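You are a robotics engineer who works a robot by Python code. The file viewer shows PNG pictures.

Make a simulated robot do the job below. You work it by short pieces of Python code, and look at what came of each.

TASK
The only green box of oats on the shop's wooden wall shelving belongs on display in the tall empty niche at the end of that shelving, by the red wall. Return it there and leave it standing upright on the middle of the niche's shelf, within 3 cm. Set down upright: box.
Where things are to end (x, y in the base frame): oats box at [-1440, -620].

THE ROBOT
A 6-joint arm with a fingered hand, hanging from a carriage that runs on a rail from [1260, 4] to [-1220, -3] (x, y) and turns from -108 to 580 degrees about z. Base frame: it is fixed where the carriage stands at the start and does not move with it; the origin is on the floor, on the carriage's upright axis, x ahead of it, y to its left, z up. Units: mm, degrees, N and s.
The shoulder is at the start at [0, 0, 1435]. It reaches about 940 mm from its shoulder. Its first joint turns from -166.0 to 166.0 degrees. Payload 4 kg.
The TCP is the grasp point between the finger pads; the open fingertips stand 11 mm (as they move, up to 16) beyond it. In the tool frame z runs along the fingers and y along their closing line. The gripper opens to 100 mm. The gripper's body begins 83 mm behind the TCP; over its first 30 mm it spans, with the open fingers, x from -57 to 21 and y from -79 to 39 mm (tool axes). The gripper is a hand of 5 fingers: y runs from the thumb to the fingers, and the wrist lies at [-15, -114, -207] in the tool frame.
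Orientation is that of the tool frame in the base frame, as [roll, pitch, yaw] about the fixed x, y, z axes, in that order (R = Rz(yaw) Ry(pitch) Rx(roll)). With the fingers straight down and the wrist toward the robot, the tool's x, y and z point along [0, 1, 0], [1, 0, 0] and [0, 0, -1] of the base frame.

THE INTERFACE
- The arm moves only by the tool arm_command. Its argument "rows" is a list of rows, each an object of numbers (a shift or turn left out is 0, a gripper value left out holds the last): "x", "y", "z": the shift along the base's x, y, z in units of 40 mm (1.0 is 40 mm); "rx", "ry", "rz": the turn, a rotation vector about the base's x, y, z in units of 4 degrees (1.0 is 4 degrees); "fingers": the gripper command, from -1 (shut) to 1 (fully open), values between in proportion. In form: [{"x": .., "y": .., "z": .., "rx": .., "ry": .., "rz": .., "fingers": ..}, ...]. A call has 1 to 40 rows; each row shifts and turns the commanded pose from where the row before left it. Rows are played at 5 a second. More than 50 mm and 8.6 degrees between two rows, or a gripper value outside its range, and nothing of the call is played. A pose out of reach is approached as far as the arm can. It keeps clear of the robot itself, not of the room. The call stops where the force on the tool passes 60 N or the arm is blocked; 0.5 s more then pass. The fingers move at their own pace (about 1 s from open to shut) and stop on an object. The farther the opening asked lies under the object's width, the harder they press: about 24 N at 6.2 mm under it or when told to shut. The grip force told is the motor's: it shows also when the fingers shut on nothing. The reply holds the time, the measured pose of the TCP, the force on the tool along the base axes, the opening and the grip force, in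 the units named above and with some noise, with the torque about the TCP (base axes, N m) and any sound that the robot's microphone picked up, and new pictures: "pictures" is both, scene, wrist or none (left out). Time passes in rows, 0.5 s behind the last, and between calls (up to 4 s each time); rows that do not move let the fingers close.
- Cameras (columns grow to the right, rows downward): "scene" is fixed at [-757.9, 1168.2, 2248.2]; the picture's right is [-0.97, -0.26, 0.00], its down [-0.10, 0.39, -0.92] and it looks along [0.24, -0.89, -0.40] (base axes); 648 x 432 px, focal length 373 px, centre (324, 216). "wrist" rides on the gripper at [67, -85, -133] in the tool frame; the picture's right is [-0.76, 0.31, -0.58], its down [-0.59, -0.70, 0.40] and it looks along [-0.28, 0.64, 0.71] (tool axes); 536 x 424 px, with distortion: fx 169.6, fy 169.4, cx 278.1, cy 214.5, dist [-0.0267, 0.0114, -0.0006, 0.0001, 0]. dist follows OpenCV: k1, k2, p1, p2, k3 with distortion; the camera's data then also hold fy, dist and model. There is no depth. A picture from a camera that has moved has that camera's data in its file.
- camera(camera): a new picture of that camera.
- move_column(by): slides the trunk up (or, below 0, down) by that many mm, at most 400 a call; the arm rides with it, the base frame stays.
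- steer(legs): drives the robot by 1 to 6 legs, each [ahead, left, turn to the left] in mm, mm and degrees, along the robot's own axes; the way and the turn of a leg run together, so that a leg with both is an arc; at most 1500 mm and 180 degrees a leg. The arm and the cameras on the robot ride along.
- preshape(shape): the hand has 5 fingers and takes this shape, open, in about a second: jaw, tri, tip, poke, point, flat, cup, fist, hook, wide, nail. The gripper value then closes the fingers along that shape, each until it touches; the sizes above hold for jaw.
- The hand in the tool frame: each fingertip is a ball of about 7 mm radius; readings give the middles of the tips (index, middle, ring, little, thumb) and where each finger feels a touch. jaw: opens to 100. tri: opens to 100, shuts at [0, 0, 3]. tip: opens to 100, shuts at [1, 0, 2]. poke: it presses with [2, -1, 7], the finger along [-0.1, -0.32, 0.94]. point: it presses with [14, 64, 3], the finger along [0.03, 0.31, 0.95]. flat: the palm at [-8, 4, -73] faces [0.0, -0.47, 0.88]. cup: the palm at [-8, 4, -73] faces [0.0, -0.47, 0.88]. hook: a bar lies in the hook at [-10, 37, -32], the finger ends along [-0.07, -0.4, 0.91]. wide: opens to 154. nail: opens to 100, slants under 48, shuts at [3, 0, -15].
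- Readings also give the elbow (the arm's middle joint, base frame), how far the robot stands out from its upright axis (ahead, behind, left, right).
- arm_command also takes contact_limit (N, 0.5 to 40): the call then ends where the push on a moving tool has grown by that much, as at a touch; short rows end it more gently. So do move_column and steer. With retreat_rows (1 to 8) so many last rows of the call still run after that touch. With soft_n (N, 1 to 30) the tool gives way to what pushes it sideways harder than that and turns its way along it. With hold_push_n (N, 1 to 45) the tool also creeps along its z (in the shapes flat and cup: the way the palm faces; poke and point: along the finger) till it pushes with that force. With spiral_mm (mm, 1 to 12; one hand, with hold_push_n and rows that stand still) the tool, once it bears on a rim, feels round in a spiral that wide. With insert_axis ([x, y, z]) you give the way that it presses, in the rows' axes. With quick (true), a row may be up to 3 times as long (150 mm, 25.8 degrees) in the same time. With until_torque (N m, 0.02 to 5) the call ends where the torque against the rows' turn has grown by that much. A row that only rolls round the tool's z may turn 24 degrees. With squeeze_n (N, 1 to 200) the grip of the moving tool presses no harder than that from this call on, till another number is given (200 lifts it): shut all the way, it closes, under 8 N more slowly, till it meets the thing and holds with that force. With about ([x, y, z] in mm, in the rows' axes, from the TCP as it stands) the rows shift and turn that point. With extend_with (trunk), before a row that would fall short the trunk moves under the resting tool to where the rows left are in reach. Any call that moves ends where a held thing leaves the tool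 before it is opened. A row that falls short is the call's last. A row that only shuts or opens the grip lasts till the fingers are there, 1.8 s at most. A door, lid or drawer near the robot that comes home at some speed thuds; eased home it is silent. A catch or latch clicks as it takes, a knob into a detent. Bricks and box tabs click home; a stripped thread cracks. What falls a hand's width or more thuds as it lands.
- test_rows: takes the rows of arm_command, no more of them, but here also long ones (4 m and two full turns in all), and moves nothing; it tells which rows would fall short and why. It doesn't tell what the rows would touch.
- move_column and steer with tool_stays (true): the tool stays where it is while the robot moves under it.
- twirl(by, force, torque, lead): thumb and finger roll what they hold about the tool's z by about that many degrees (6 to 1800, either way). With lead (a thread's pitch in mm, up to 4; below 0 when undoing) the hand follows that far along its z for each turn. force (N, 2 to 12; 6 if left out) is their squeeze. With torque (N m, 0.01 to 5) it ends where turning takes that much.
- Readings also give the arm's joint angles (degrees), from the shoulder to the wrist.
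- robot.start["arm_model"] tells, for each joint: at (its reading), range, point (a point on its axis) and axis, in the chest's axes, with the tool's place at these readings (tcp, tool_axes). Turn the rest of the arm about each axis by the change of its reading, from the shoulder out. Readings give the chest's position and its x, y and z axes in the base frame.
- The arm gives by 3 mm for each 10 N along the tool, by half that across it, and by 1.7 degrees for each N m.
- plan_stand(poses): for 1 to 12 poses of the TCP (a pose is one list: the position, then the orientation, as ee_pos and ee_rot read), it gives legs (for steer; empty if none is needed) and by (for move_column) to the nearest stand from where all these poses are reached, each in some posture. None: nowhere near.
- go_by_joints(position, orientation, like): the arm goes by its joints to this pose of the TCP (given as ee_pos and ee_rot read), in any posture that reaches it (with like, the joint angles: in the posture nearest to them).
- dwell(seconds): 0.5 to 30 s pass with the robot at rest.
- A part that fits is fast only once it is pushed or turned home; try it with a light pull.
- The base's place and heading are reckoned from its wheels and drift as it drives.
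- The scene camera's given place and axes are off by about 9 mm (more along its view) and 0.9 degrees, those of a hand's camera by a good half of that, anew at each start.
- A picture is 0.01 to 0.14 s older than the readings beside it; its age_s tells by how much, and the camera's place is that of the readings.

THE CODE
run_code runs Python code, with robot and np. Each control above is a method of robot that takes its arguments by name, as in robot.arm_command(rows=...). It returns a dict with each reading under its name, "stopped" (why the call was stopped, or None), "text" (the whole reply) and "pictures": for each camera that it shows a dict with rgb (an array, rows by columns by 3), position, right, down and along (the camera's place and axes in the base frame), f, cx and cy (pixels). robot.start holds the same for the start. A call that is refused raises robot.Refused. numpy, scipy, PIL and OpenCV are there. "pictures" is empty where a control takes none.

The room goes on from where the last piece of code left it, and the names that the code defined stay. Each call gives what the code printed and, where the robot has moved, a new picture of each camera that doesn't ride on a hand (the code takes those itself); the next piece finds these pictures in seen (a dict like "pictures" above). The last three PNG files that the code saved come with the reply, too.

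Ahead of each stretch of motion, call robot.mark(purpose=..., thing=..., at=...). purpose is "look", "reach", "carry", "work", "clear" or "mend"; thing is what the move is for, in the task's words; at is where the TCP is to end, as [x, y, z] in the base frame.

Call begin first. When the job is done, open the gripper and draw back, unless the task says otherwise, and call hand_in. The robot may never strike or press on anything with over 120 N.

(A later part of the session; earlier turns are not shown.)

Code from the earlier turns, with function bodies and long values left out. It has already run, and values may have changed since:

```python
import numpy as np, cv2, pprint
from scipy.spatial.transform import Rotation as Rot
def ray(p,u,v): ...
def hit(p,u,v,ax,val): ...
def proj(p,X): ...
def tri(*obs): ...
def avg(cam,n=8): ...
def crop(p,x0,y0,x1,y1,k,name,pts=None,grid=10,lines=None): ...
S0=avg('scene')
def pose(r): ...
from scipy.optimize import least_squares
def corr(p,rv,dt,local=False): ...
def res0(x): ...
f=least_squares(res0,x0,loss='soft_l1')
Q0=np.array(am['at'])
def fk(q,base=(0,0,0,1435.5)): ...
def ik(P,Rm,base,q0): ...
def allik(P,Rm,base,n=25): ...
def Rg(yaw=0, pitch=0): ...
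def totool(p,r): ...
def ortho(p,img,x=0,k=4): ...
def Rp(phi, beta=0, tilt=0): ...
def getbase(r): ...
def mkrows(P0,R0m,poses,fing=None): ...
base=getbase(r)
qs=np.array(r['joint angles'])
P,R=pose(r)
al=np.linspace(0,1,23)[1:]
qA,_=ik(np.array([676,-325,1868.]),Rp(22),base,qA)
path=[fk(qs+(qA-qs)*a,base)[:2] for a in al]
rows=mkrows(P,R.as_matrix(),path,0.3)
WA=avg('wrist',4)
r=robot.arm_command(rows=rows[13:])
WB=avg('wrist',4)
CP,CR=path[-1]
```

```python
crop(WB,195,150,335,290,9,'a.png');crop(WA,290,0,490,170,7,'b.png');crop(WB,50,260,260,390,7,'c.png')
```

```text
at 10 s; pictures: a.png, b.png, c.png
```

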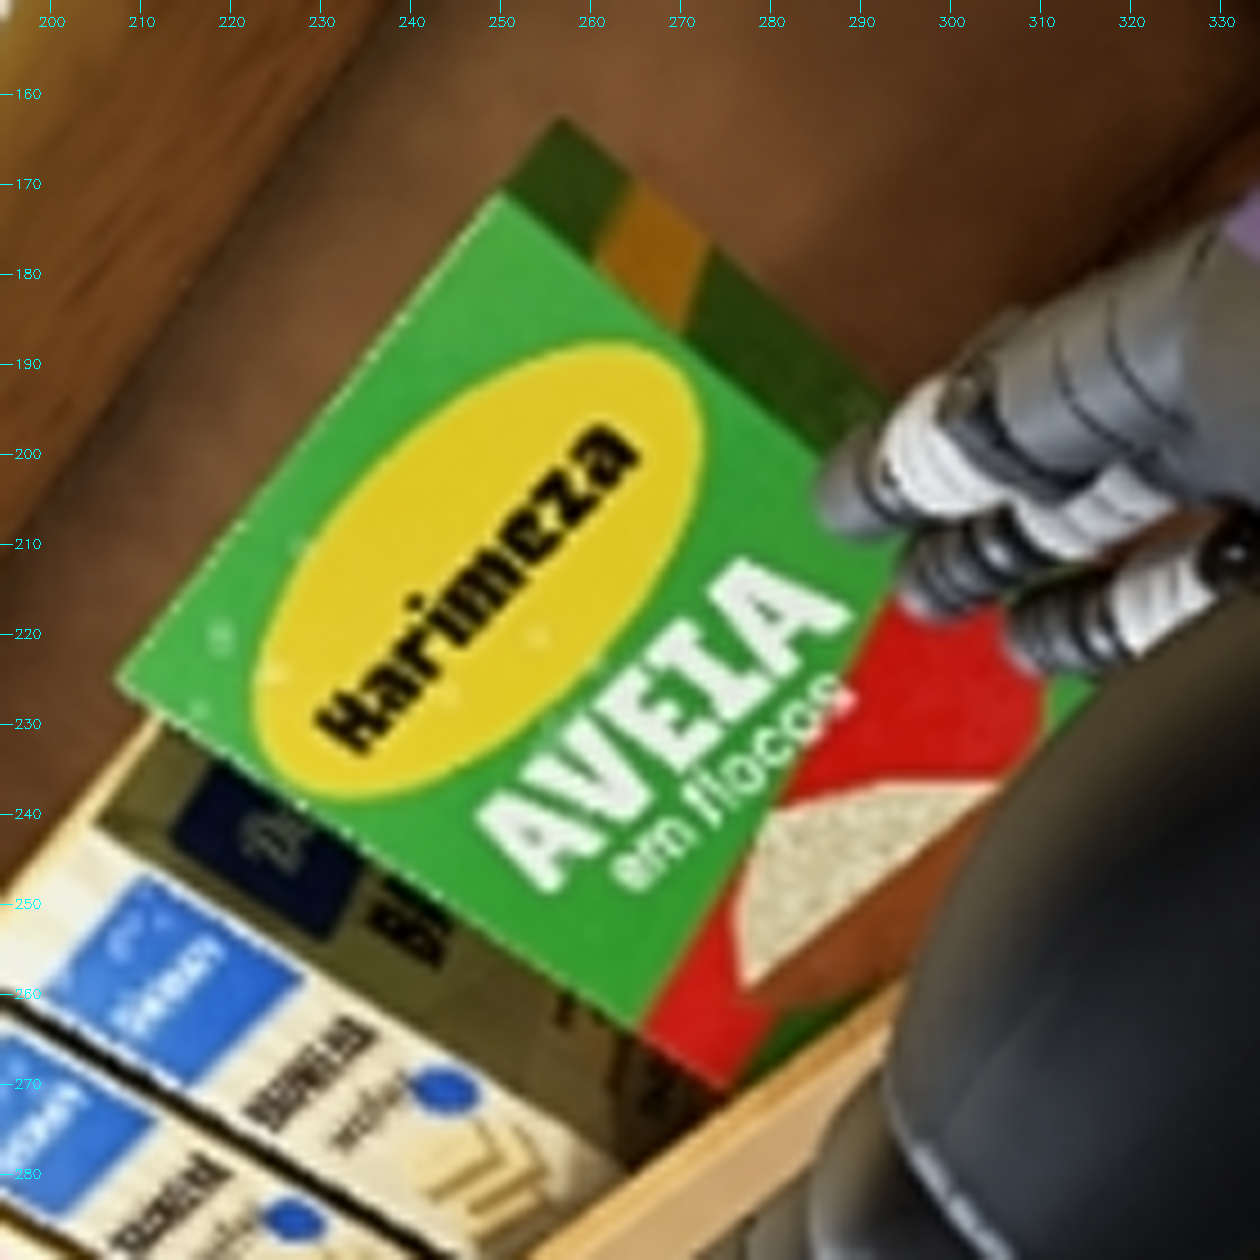

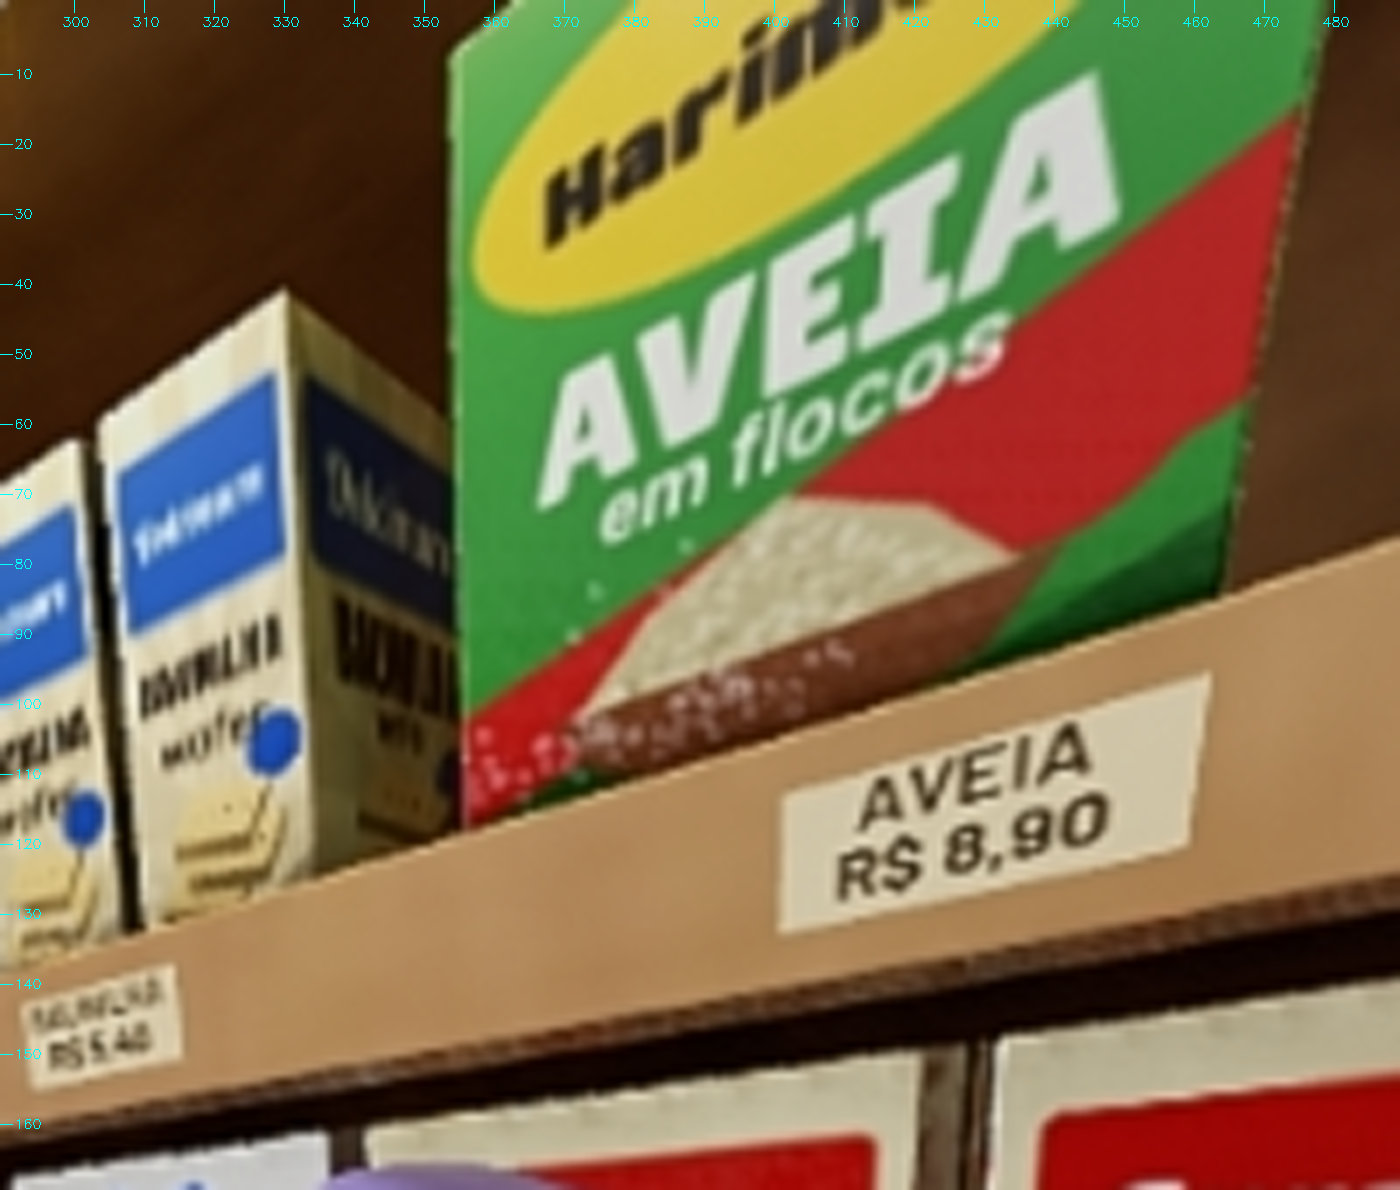

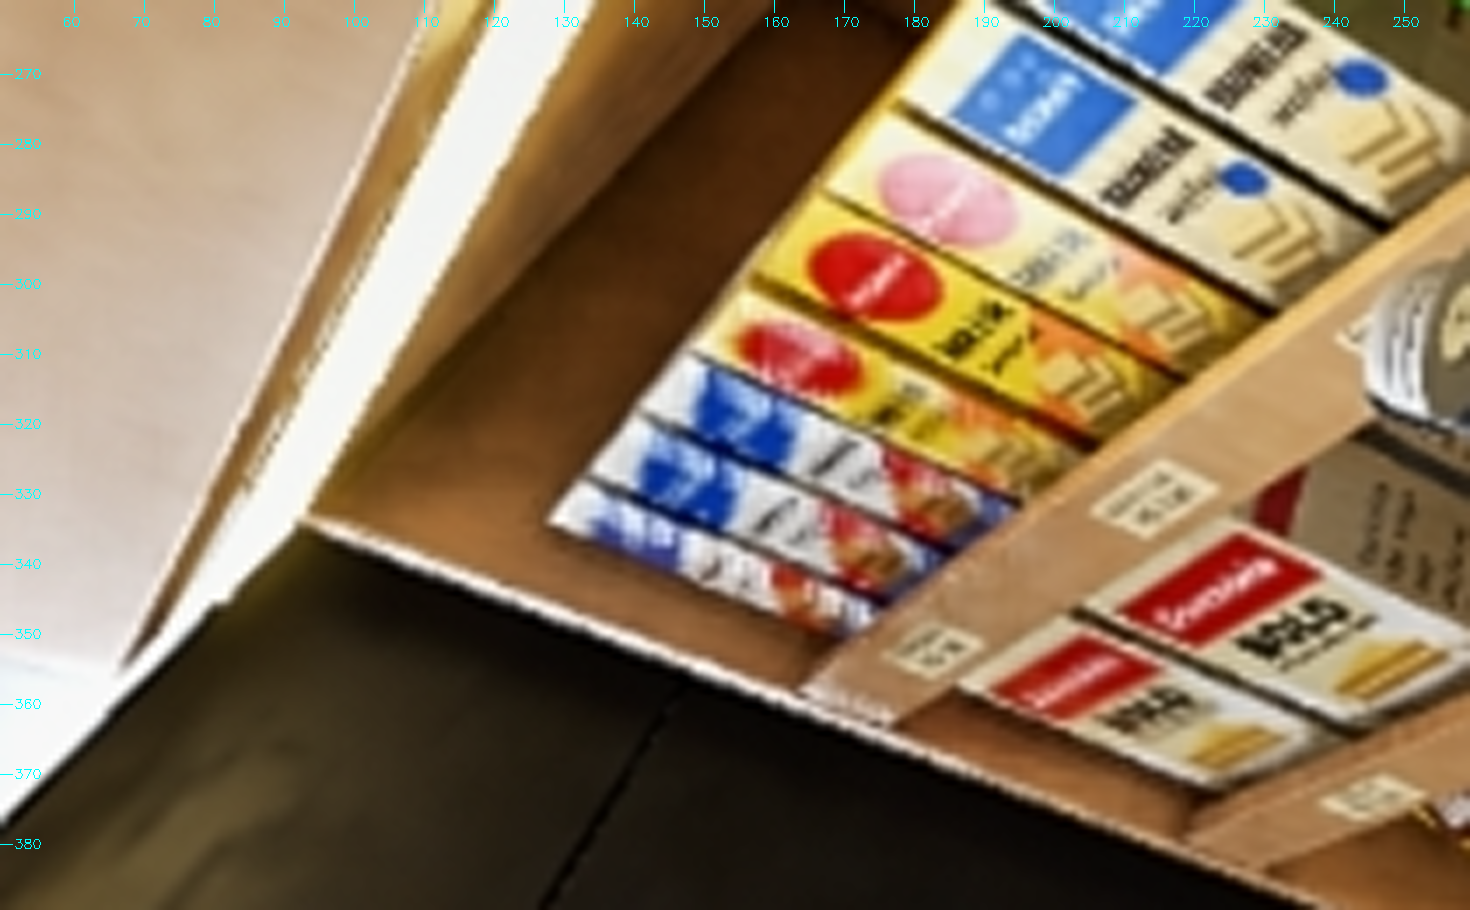

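```python
crop(WA,160,40,330,250,6,'d.png');crop(WB,220,0,450,200,6,'e.png')
```

```text
at 10 s; pictures: d.png, e.png
```

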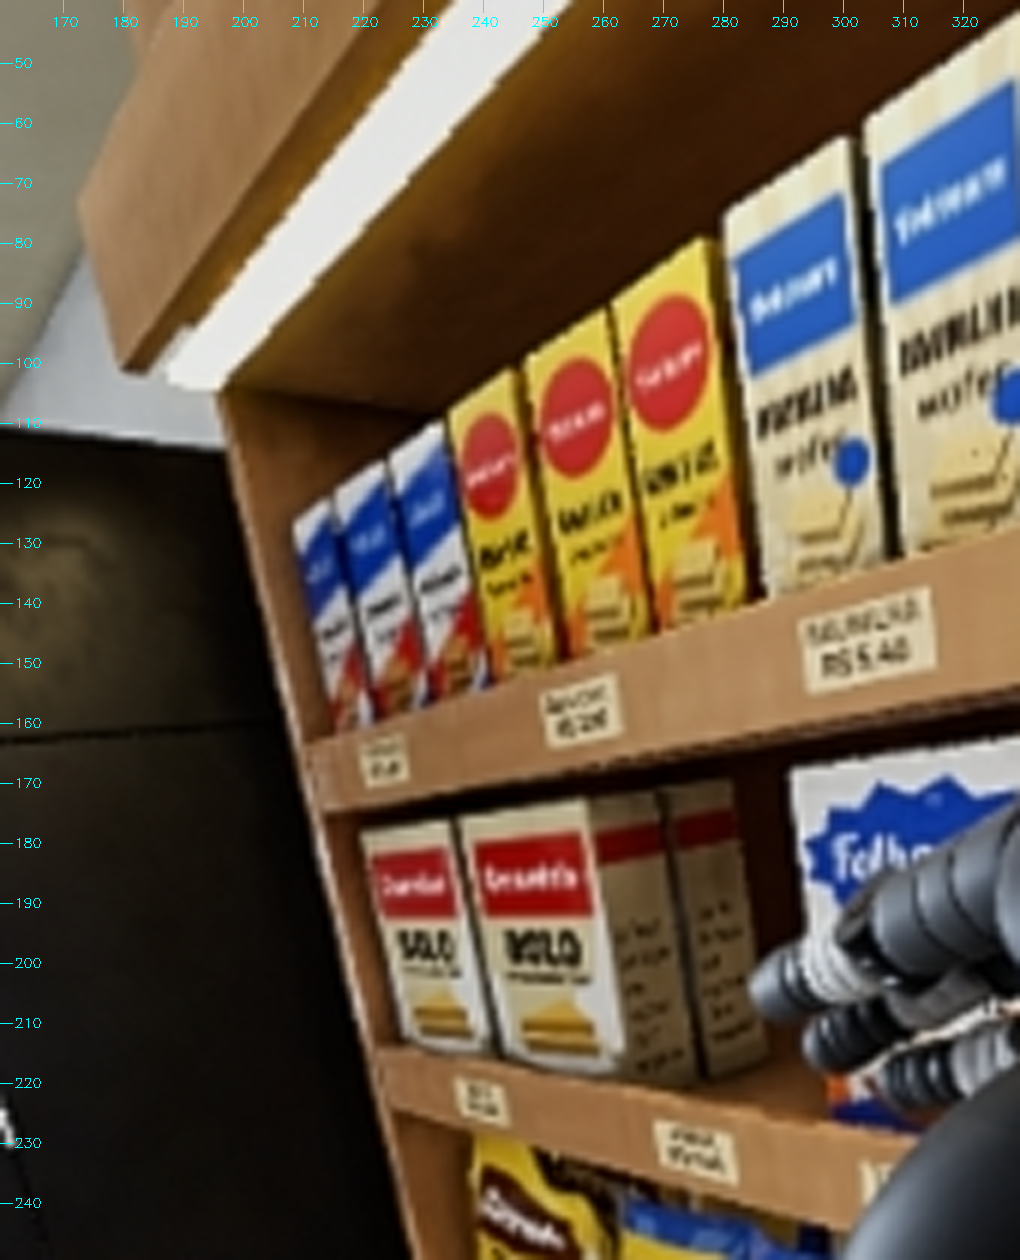

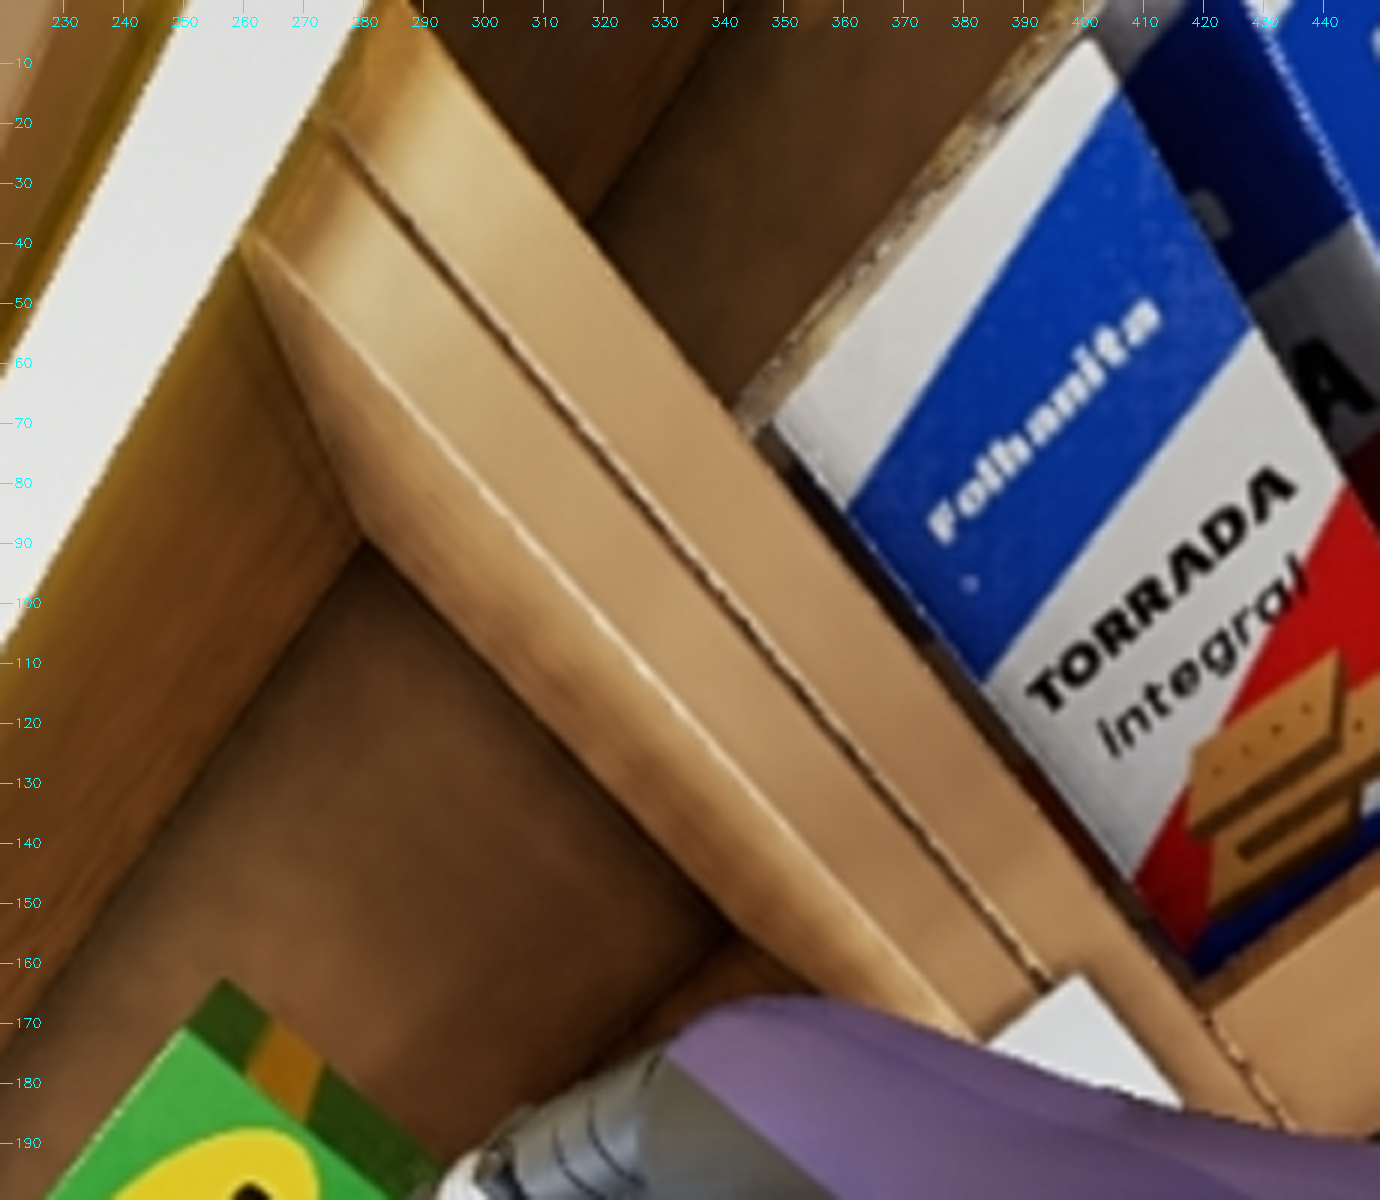

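```python
obs={
'TL':dict(A=(353.5,7.3),B=(207.3,225.2),S=(113.7,125.7)),
'red':dict(A=(355.5,101.5),B=(265.3,264),S=(118.7,151.5)),
'A1':dict(A=(446,9.7),B=(277.7,211.5)),'A2':dict(A=(449.3,30.7),B=(288.7,217.7)),'A3':dict(A=(366.3,72.3),B=(255.3,249)),
'p1':dict(A=(371.5,102),B=(277.3,259.3)),'p2':dict(A=(434.7,78.7),B=(305.5,236.7)),
'wafer':dict(A=(330,40.5),B=(204.7,241),S=(107.5,127.7)),
'd1':dict(A=(328.3,105.5),B=(243.8,270.7),S=(110.3,147.7)),'d2':dict(A=(301.3,116.3),B=(227,285),S=(99.3,147)),
'L2':dict(A=(256.3,157.5),B=(214.3,330.7),S=(74.5,159.3)),'L1':dict(A=(223.3,166.3),B=(183,353),S=(43.5,157)),
'L3':dict(A=(304,145.8),S=(101.5,161)),'L4':dict(A=(431,114.7),S=(135.5,163.5)),
'hdr':dict(A=(180.3,101.7),B=(66.5,355.5)),'ptop':dict(A=(196,104.5),B=(92,333.5)),
'M1':dict(A=(239.5,223),B=(245.3,374.3),S=(60.3,196.7)),'M2':dict(A=(275.5,231.5),B=(284,358.5),S=(90.3,200)),
'strip':dict(B=(399.7,161.7),S=(161.7,154.5)),
}
cams0=dict(A=WA,B=WB,S=S0)
names=list(obs);onfront=['L1','L2','L3','L4','M1','M2']
def cams_of(x): return {k:(corr(p,x[0:3],x[3:6]) if k=='S' else corr(p,x[6:9],x[9:12])) for k,p in cams0.items()}
def res1(x):
    r=list(res0(x[:14]));C=cams_of(x);X=x[14:].reshape(-1,3);a=np.radians(x[13]);ey=np.array([-np.sin(a),np.cos(a),0])
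    for n,p in zip(names,X):
        for k,uv in obs[n].items(): r+=list((proj(C[k],p)[0]-uv)/0.6)
        if n in onfront: r.append((p@ey-x[12])/2)
    return np.array(r)
C=cams_of(f.x)
X0=np.array([tri(*[(C[k],*uv) for k,uv in obs[n].items()])[0] for n in names])
f1=least_squares(res1,np.r_[f.x,X0.ravel()],loss='soft_l1',x_scale='jac')
np.set_printoptions(precision=2);print(f1.x[:14]);np.set_printoptions(precision=1)
print(f1.fun)
X=dict(zip(names,f1.x[14:].reshape(-1,3)));C=cams_of(f1.x)
for n in names: print(n,X[n],tri(*[(cams0[k],*uv) for k,uv in obs[n].items() if k!='S'])[0] if 'A' in obs[n] and 'B' in obs[n] else '')
```

```text
[   0.7    -0.27    0.46   -1.55    1.95    1.28    0.41   -0.24   -0.15   -1.64    2.16    0.81 -427.73    0.22]
[ 1.  -0.4  0.7 -0.2  0.2  0.2  1.  -0.6 -0.4 -0.4  0.5  0.2  0.6  0.9  0.4 -0.5 -1.4  3.3  0.1  0.  -1.7  1.5 -0.1  0.8 -0.2 -0.4 -0.1 -0.8 -0.2 -1.2  0.
  0.9 -0.9  0.4  0.3  0.6  0.6 -1.2  0.2  1.5  0.7  0.4  1.   0.2  1.3  0.2 -0.3 -0.2  0.2  0.5 -0.1 -0.1 -0.3  0.3  0.1 -0.1 -0.  -1.3 -0.2  0.5  0.2 -0.5
  0.2 -0.1  0.   0.5  0.2 -0.8  0.3 -0.5 -0.2  0.9 -0.3 -0.2 -0.1  0.3 -0.1  0.4  0.2 -0.5  0.2 -0.2 -0.1  0.2 -0.1  0.2  0.1 -0.3  0.  -0.   0.2  0.1  0.
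 -0.1 -0.  -0.1  0.1  0.   0.  -0.1  0.   0.2  0.1  0.1  0.   0.   0.3  0.2 -0.4 -0.2 -0.1  0.1 -0.3 -0.1  0.3  0.3 -0.  -0.  -0.  -0.   0.  -0.  -0.  -0.
  0.3 -0.   0.1 -0.7 -0.2  0.3 -0.1 -0.4 -0.1  0.2 -0.1 -0.   0.2  0.  -0.3 -0.1 -0.2  0.2 -1.1 -0.1  1.7 -0.4 -0.4 -0.5 -0.  -0.1 -0.2 -0.3  0.9]
TL [ 812.4 -441.6 1936.6] [ 810.2 -442.  1934.5]
red [ 811.4 -439.5 1801.3] [ 807.8 -437.6 1799.6]
A1 [ 702.7 -440.4 1861.9] [ 700.1 -439.6 1860.1]
A2 [ 697.6 -441.1 1839.7] [ 695.5 -440.2 1838.1]
A3 [ 793.5 -440.2 1839.3] [ 790.5 -439.2 1837.5]
p1 [ 785.3 -440.8 1791.8] [ 781.8 -438.9 1790.2]
p2 [ 705.9 -439.4 1792.4] [ 703.3 -437.6 1791.1]
wafer [ 859.5 -450.7 1922. ] [ 856.7 -450.7 1919.5]
d1 [ 871.1 -450.  1816.2] [ 867.2 -448.3 1814.2]
d2 [ 941.8 -449.9 1816.6] [ 937.3 -448.2 1814.5]
L2 [1104.2 -423.8 1747.8] [1098.  -421.9 1746.2]
L1 [1321.4 -422.6 1746.5] [1310.2 -419.6 1744.6]
L3 [ 923.7 -424.2 1746.9] 
L4 [ 705.1 -424.8 1746.2] 
hdr [1464.3 -370.5 2020.8] [1457.9 -372.5 2017.1]
ptop [1444.4 -423.6 2010.7] [1438.5 -424.9 2006.7]
M1 [1286.9 -422.4 1512.3] [1271.8 -415.7 1515.6]
M2 [1072.3 -423.7 1511.3] [1062.6 -418.  1514.8]
strip [ 533.6 -422.8 1801.3]
at 10 s; pictures: none, as the robot has not moved
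```

```python
B_,A_,S_=C['B'],C['A'],C['S']
TR=hit(B_,249.8,170.8,1,-441);print('TR',TR,hit(S_,135.3,126.7,1,-441),'A right edge',hit(A_,475.5,14,1,-440.5),hit(A_,464,84,1,-440.5))
print('TRB via x',hit(B_,257,162.3,0,TR[0]),hit(S_,142.3,124.7,0,TR[0]),hit(B_,272.5,176,0,TR[0]),hit(B_,294,192.5,0,TR[0]),'S low',hit(S_,148.3,157.5,0,TR[0]),hit(S_,140.7,157.5,0,TR[0]))
yl=-425.5
print('lip top',hit(A_,290,138.3,1,yl),hit(A_,489,76.5,1,yl),hit(B_,262,285,1,yl),'lip bottom',hit(A_,290,160.5,1,yl),hit(A_,489,124,1,yl))
print('post',hit(B_,262,39,1,yl),hit(B_,380,172,1,yl),hit(B_,287,0,1,yl))
xp=hit(B_,262,39,1,yl)[0]
print('back top corner',hit(B_,280,89.5,0,xp),'back bottom corner',hit(B_,342,155,0,xp), 'ceil front',hit(B_,259,42,0,xp))
def line_x(o1,o2):
    # a line along x seen at pixel o1 and pixel o2 of two cameras -> (y,z)
    (a,d),(b,e)=ray(*o1),ray(*o2);t=np.linalg.solve(np.stack([d[1:],-e[1:]],1),(b-a)[1:]);return (a+t[0]*d).round(),(b+t[1]*e).round()
print('header edge',line_x((A_,222,40),(B_,110,262)),line_x((A_,222,40),(B_,220,40)))
print('LED front',line_x((A_,235,40),(B_,220,61.5)),'LED back',line_x((A_,254.5,40),(B_,220,107.5)))
print(WB['position'])
```

```text
TR [ 678.4 -441.  1936.6] [ 674.8 -441.  1935.7] A right edge [ 678.2 -440.5 1841.6] [ 677.6 -440.5 1774.2]
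TRB via x [ 678.4 -497.1 1936.4] [ 678.4 -497.1 1936.8] [ 678.4 -495.3 1900.2] [ 678.4 -505.2 1846.6] S low [ 678.4 -494.1 1763.1] [ 678.4 -439.1 1776.4]
lip top [ 963.8 -425.5 1771.9] [ 659.3 -425.5 1770.2] [ 851.2 -425.5 1775.2] lip bottom [ 972.4 -425.5 1720.8] [ 652.6 -425.5 1719.4]
post [ 556.4 -425.5 2006. ] [ 556.8 -425.5 1806.1] [ 521.8 -425.5 2003.7]
back top corner [ 556.4 -846.3 2020.7] back bottom corner [ 556.4 -855.1 1719.8] ceil front [ 556.4 -457.4 2017. ]
header edge (array([1090., -368., 2020.]), array([ 924., -368., 2020.])) (array([1074., -358., 2008.]), array([ 585., -358., 2008.]))
LED front (array([1068., -390., 2016.]), array([ 597., -390., 2016.])) LED back (array([1033., -421., 2007.]), array([ 634., -421., 2007.]))
[ 583.6 -195.7 1935. ]
at 10 s; pictures: none, as the robot has not moved
```

```python
from scipy.interpolate import PchipInterpolator
def curve(keys,n_each):
    t=np.r_[0,np.cumsum(n_each)];f=PchipInterpolator(t,np.array(keys,float))
    return f(np.arange(1,t[-1]+1))
def play(vals,fing=None,test=True,**kw):
    global CP,CR
    poses=[(v[:3],Rp(*v[3:])) for v in vals]
    rows=mkrows(CP,CR,poses,fing)
    if test:
        t=robot.test_rows(rows=rows)['text']
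        assert 'every row is in reach' in t,t
    r=robot.arm_command(rows=rows,**kw);CP,CR=poses[-1]
    print(r['text']);return r
vals=curve([[676,-325,1868,22],[677,-400,1860,25],[679,-458,1858,24],[690,-469,1858,18],[705,-469,1858,12]],[3,3,2,3])
print(vals)
r=play(vals);rC=r
WC=avg('wrist',4);WCc=corr(WC,f1.x[6:9],f1.x[9:12])
bx=np.array([[x,y,z] for x in(678,812) for y in(-441,-497) for z in(1741,1936)],float)
E=[(0,1),(2,3),(4,5),(6,7),(0,2),(1,3),(4,6),(5,7),(0,4),(1,5),(2,6),(3,7)]
def boxlines(p,b): 
    uv=proj(p,b);return [(uv[i],uv[j]) for i,j in E]
crop(WCc,0,0,536,424,2,'a.png',grid=20,lines=boxlines(WCc,bx))
```

```text
[[ 676.2 -352.  1864.5   23.5]
 [ 676.6 -377.  1861.7   24.6]
 [ 677.  -400.  1860.    25. ]
 [ 677.4 -422.9 1859.    24.9]
 [ 678.  -444.1 1858.3   24.5]
 [ 679.  -458.  1858.    24. ]
 [ 683.5 -465.6 1858.    21.4]
 [ 690.  -469.  1858.    18. ]
 [ 695.2 -469.  1858.    15.7]
 [ 700.2 -469.  1858.    13.6]
 [ 705.  -469.  1858.    12. ]]
time: 13.0
ee_pos: [704.4, -467.9, 1858.1]
ee_rot: [-132.7, -89.8, -59.2]
force: [-0.4, -0.9, -0.8]
torque: [-0.04, 0.05, 0.02]
gripper_width: 100.4
grip_force: 0.1
shape: wide
fingertips: [[6.1, 55.4, 0.0], [-11.3, 57.5, 3.8], [-27.8, 58.0, 0.1], [-44.4, 53.4, -21.4], [-0.1, -57.8, 2.8]]
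joint angles: [29.3, 77.3, 0.0, 71.7, 34.9, -54.1, 60.6]
elbow: [379.3, -179.6, 1595.7]
joints allow a turn about the tool's z of: [50.0, -120.0]
trunk travel left (down, up): [-592.0, 8.0]
robot x, y, heading: [49.6, 1.6, 0.0]
stands out: [674.0, 96.0, 96.0, 535.0]
chest position: [55.1, -0.6, 1640.8]
chest axes: [[1.0, 0.0, 0.0], [0.0, 1.0, 0.0001], [0.0, -0.0001, 1.0]]
at 13 s; pictures: scene, a.png
```

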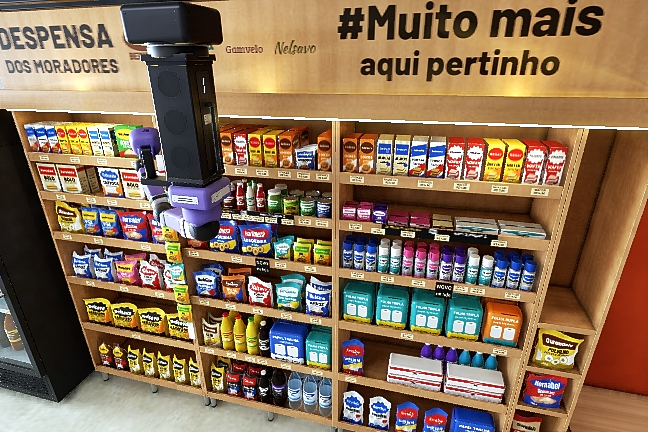

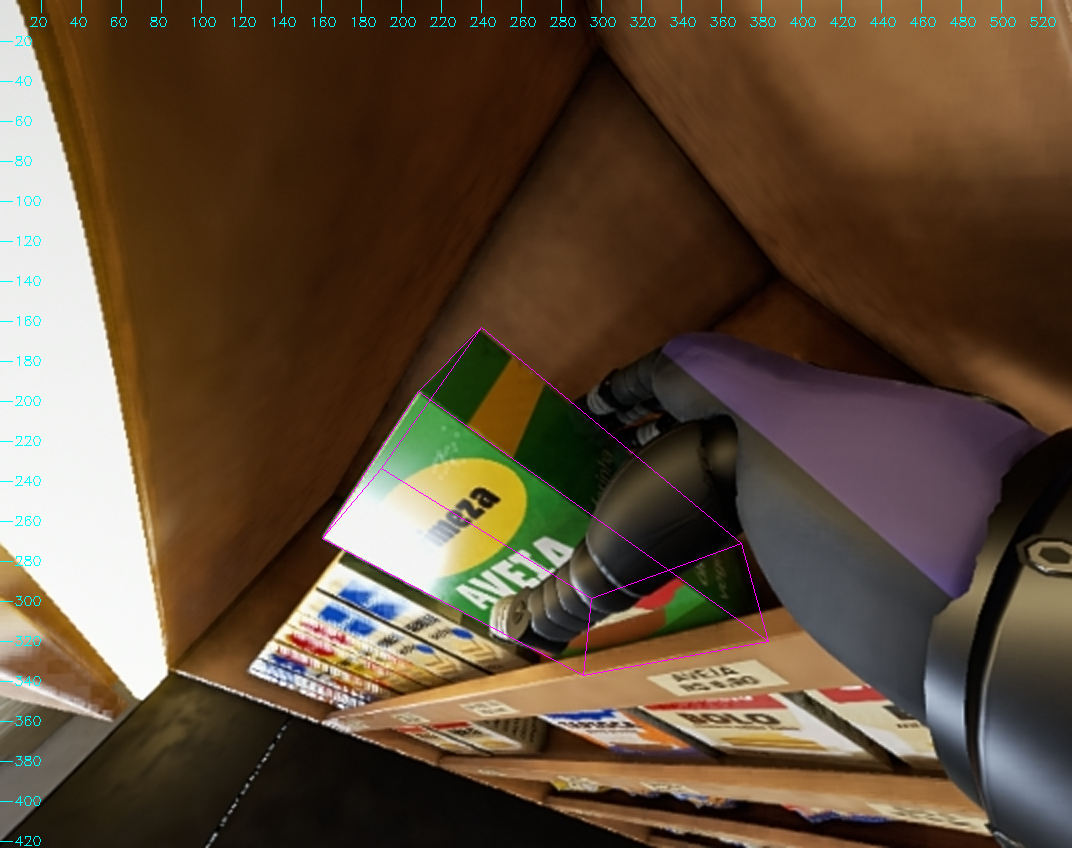

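```python
print('top',tri((B_,280,89.5),(WCc,299,26)),'bottom',tri((B_,342,155),(WCc,389,138)))
print('LED',line_x((B_,220,107.5),(WCc,62,200)), 'front',line_x((B_,220,61.5),(WCc,0,275)),'hdr',line_x((B_,220,40),(WCc,0,312)))
r=robot.arm_command(rows=[dict(fingers=-1)]);print(r['text']);rD=r
WD=avg('wrist',4);WDc=corr(WD,f1.x[6:9],f1.x[9:12])
crop(WDc,140,140,420,360,4,'a.png',grid=20,lines=boxlines(WDc,bx))
```

```text
top (array([ 557.8, -824.1, 2017.9]), [0.4, 0.4]) bottom (array([ 561.3, -764.8, 1748.9]), [0.8, 0.8])
LED (array([ 634., -423., 2007.]), array([ 742., -423., 2007.])) front (array([ 597., -390., 2016.]), array([ 814., -390., 2016.])) hdr (array([ 585., -379., 2018.]), array([ 885., -379., 2018.]))
time: 16.1
ee_pos: [703.9, -467.8, 1858.3]
ee_rot: [170.5, -89.9, -2.2]
force: [-1.2, 1.1, 0.0]
mean force: [-0.07, -0.17, 0.15]
torque: [-0.05, -0.04, 0.1]
gripper_width: 60.7
grip_force: 24.3
shape: wide
fingertips: [[5.5, 42.2, 3.6], [-10.9, 32.6, 3.6], [-27.4, 36.3, -0.2], [-43.5, 54.2, -21.7], [1.3, -31.2, 3.3]]
touch: [[7.2, 32.4, -18.8], [-11.0, 28.8, 3.4], -, -, [0.6, -26.3, 3.7]]
joint angles: [29.3, 77.1, 0.0, 72.0, 34.5, -54.1, 60.8]
elbow: [377.9, -179.7, 1593.7]
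joints allow a turn about the tool's z of: [50.0, -120.0]
trunk travel left (down, up): [-592.0, 8.0]
robot x, y, heading: [49.6, 1.6, 0.0]
stands out: [670.0, 96.0, 96.0, 527.0]
chest position: [55.0, -0.6, 1640.8]
chest axes: [[1.0, -0.0001, -0.0001], [0.0001, 1.0, 0.0], [0.0001, 0.0, 1.0]]
at 16 s; pictures: scene, a.png
```

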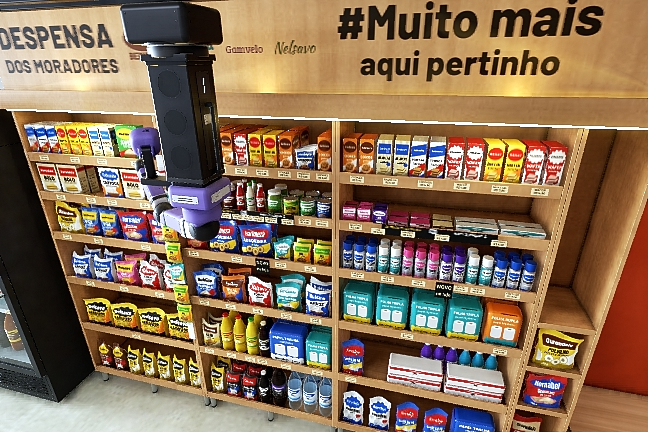

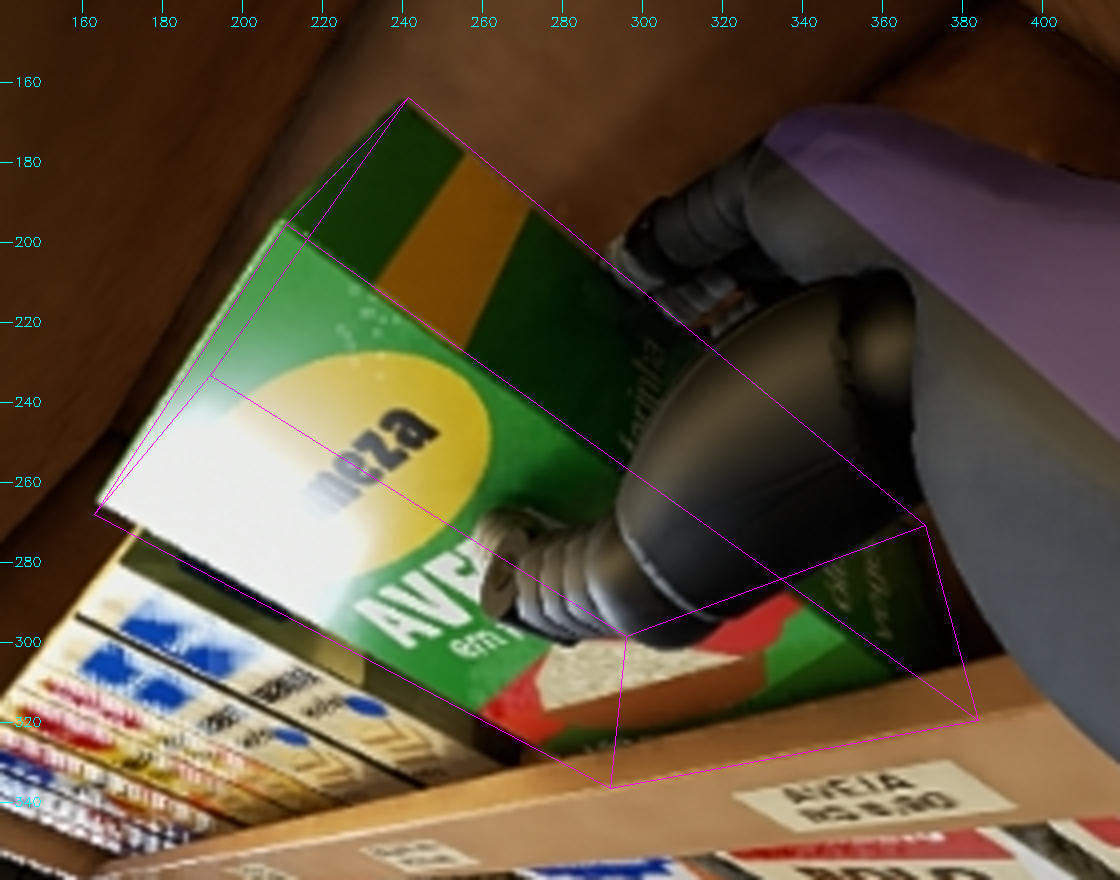

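```python
robot.mark(purpose='carry',thing='green box of oats',at=[-1455,-585,1235])
vals=np.array([[705,-469,1858+d,12] for d in(5,13,24,35,43,46,46,46)],float)
r=play(vals);rE=r
WE=avg('wrist',4);WEc=corr(WE,f1.x[6:9],f1.x[9:12])
crop(WEc,120,130,420,400,4,'a.png',grid=20,lines=boxlines(WEc,bx+[0,0,46]))
```

```text
time: 17.9
ee_pos: [705.3, -468.8, 1904.6]
ee_rot: [156.7, -89.5, 11.4]
force: [0.6, -1.0, -4.4]
mean force: [-0.16, -0.93, -4.1]
torque: [-0.14, 0.14, -0.03]
gripper_width: 57.1
grip_force: 24.2
shape: wide
fingertips: [[6.2, 41.2, 3.4], [-11.5, 33.0, 4.5], [-27.4, 33.6, 0.4], [-43.5, 54.2, -21.7], [-0.7, -29.6, 3.8]]
touch: [[7.4, 31.8, -18.0], [-11.9, 29.7, 3.8], [-28.2, 27.8, 0.7], -, [-0.3, -25.4, 2.5]]
joint angles: [29.2, 84.1, 0.0, 65.5, 35.6, -54.4, 59.5]
elbow: [380.5, -181.9, 1637.5]
joints allow a turn about the tool's z of: [50.0, -110.0]
trunk travel left (down, up): [-592.0, 8.0]
robot x, y, heading: [49.6, 1.6, 0.0]
stands out: [670.0, 97.0, 96.0, 527.0]
chest position: [54.9, -0.5, 1640.8]
chest axes: [[1.0, 0.0, -0.0003], [0.0, 1.0, 0.0002], [0.0003, -0.0002, 1.0]]
at 18 s; pictures: scene, a.png
```

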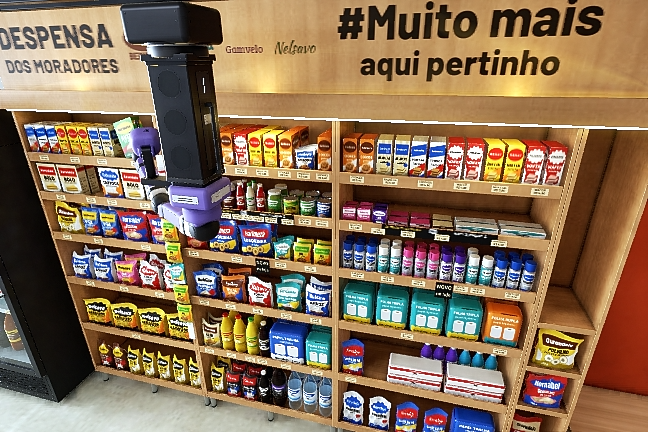

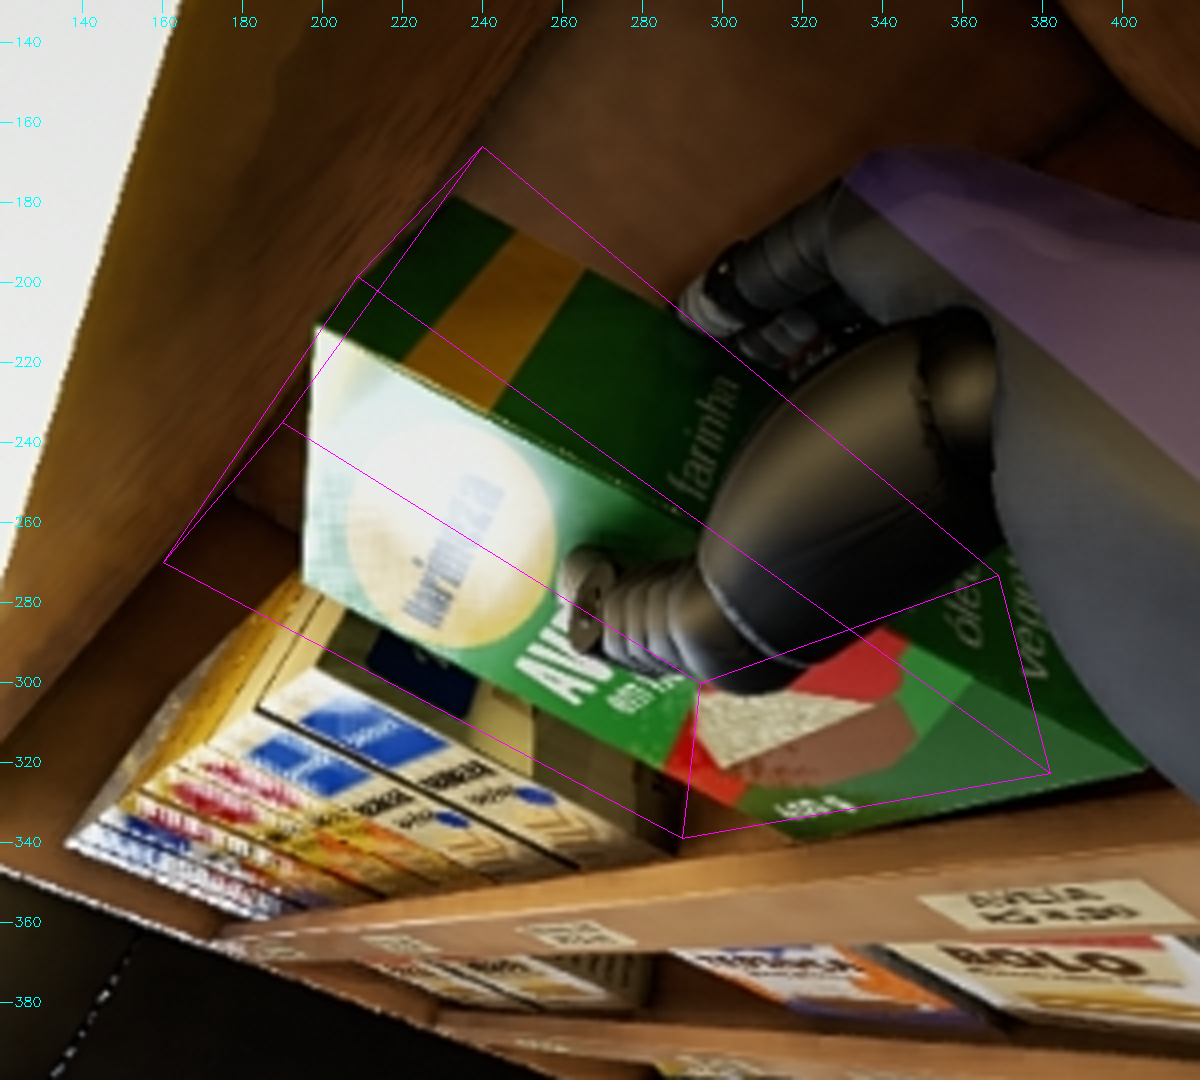

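```python
def bright(p,g=0.6):
    q=dict(p);q['rgb']=(255*(p['rgb']/255.)**g).astype(np.uint8);return q
crop(bright(WEc),270,270,430,370,8,'a.png');crop(bright(WEc),170,160,310,320,7,'b.png')
# box frame: origin top-right-front corner; x along the width, y toward the aisle, z up
TRw=np.array([678.4,-441,1936.5])
feat={k:X[k]-TRw for k in('red','A1','A2','A3','p1','p2')}
for k in feat: feat[k][1]=0
print(feat)
```

```text
{'red': array([ 133. ,    0. , -135.2]), 'A1': array([ 24.3,   0. , -74.6]), 'A2': array([ 19.2,   0. , -96.8]), 'A3': array([115.1,   0. , -97.2]), 'p1': array([ 106.9,    0. , -144.7]), 'p2': array([  27.5,    0. , -144.1])}
at 18 s; pictures: a.png, b.png
```

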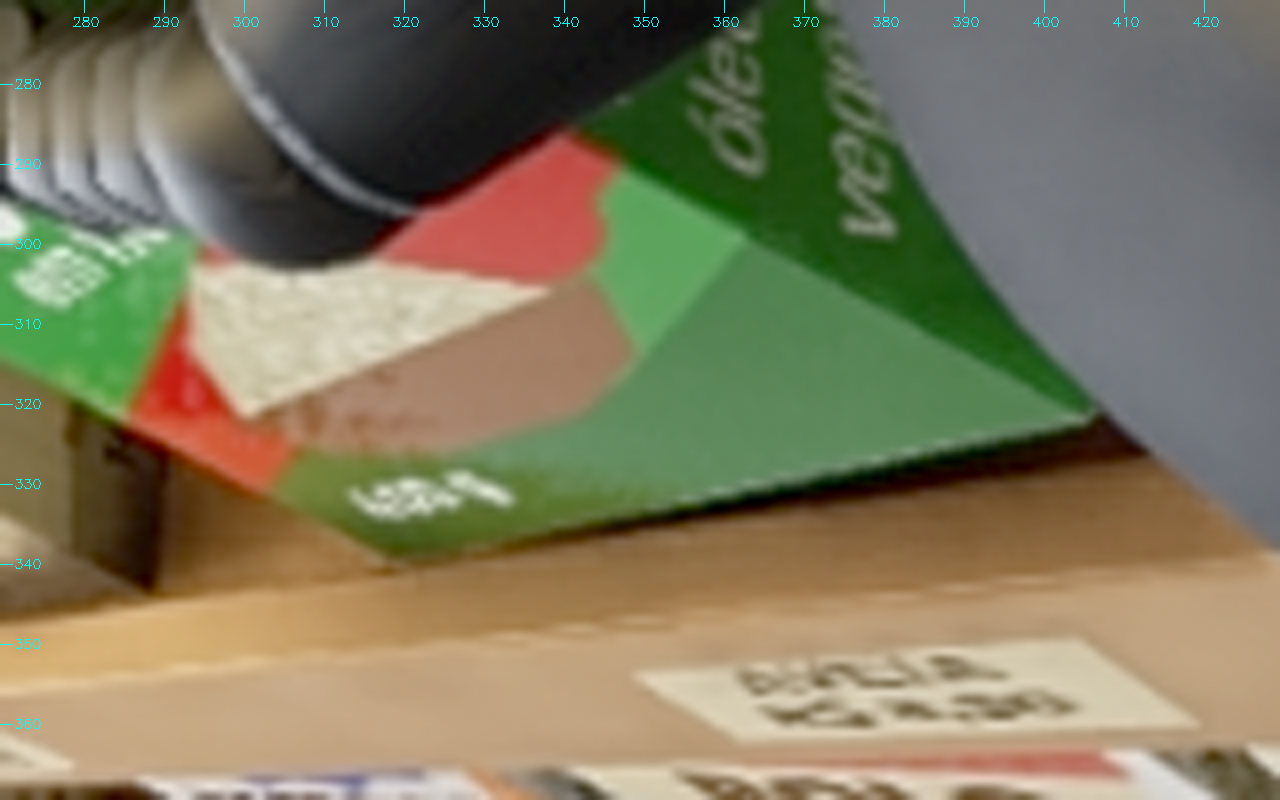

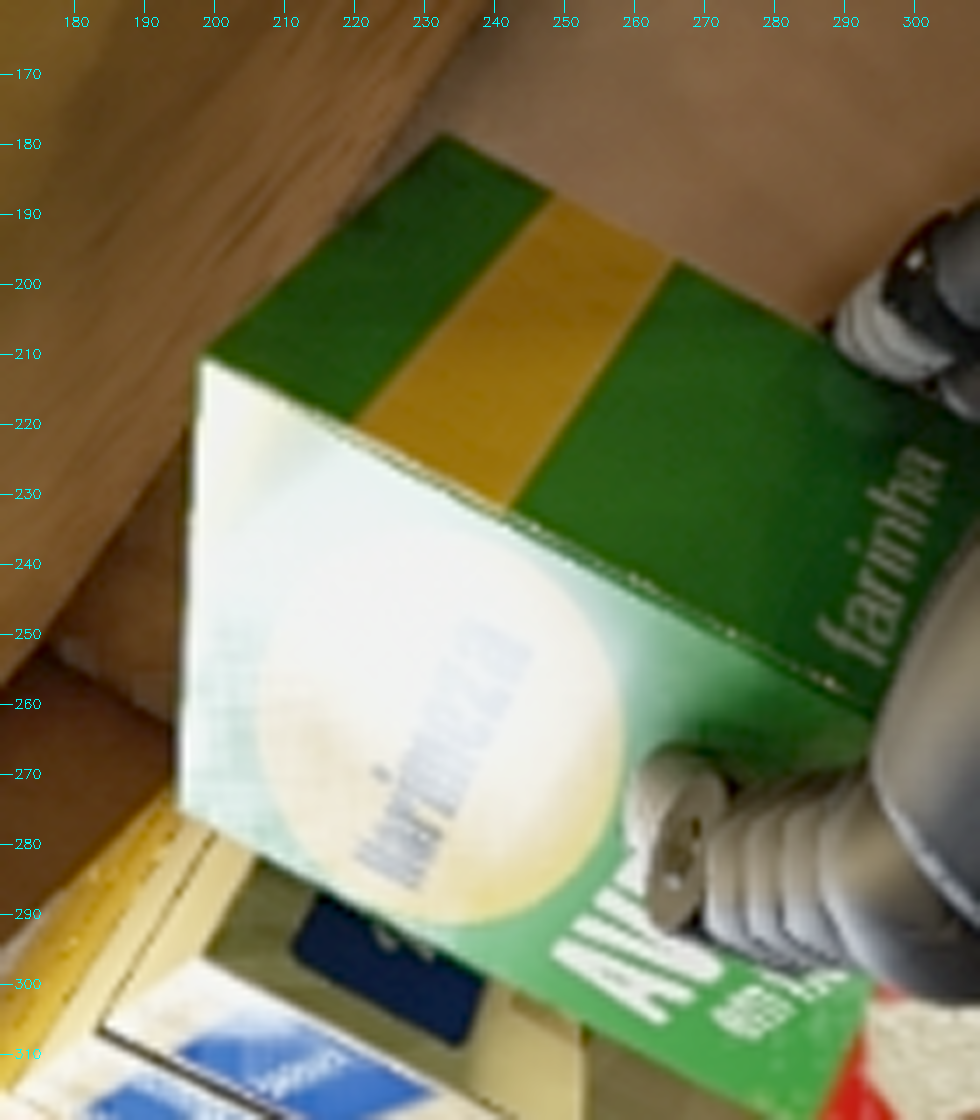

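```python
def corners(H): return np.array([[x,y,z] for x in(0,134) for y in(0,-56) for z in(-H,0)],float)
def fitbox(cam,pix,x0,H=None):
    def pts(h): return dict(TR=[0,0,0],TRB=[0,-56,0],TL=[134,0,0],BL=[134,0,-h],BR=[0,0,-h],**feat)
    def rs(x):
        m=pts(H or x[6]);Rr=Rot.from_rotvec(x[3:6])
        return np.r_[np.concatenate([proj(cam,x[:3]+Rr.apply(m[k]))[0]-uv for k,uv in pix.items()]),(x[6]-190)*1e-3]
    ff=least_squares(rs,x0);return ff
pixE=dict(TR=(198,210.5),TRB=(232.5,178),TL=(194.7,275),BL=(318,340),BR=(406,321.7),red=(285.3,321.7),p1=(300,322),p2=(337.5,305.5),A3=(263.3,306))
ff=fitbox(WEc,pixE,np.r_[680,-441,1982,0,0,0,190.])
print(ff.x,ff.fun,Rot.from_rotvec(ff.x[3:6]).as_euler('xyz',degrees=True))
H=ff.x[6];cw=ff.x[:3]+Rot.from_rotvec(ff.x[3:6]).apply(corners(H));print(cw,'floor',1936.5-H)
print('lip',line_x((A_,489,76.5),(WEc,350,347.5)),'lip inner',hit(WEc,320,340.3,2,1772),hit(WEc,350,347.5,2,1772))
print('LED',line_x((B_,220,107.5),(WEc,147,180)))
crop(WEc,120,130,420,400,4,'a.png',grid=20,lines=boxlines(WEc,cw))
```

```text
[ 705.2 -449.9 1984.9    0.1    0.3   -0.1  188.4] [-0.8  0.2  1.1 -0.5  0.3  0.5  0.7 -0.1 -0.3 -0.1 -0.7  0.4 -0.5 -0.2  0.2 -0.   0.3 -0.1 -0. ] [ 4.2 17.4 -5.9]
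[[ 650.7 -430.4 1805.6]
 [ 705.2 -449.9 1984.9]
 [ 643.8 -485.8 1801.7]
 [ 698.3 -505.3 1981. ]
 [ 777.9 -443.5 1765.5]
 [ 832.4 -463.  1944.8]
 [ 771.  -498.9 1761.6]
 [ 825.5 -518.4 1940.9]] floor 1748.1215137509312
lip (array([ 659., -429., 1771.]), array([ 727., -429., 1771.])) lip inner [ 769.9 -440.2 1772. ] [ 726.8 -429.1 1772. ]
LED (array([ 633., -415., 2005.]), array([ 665., -415., 2005.]))
at 18 s; pictures: a.png
```

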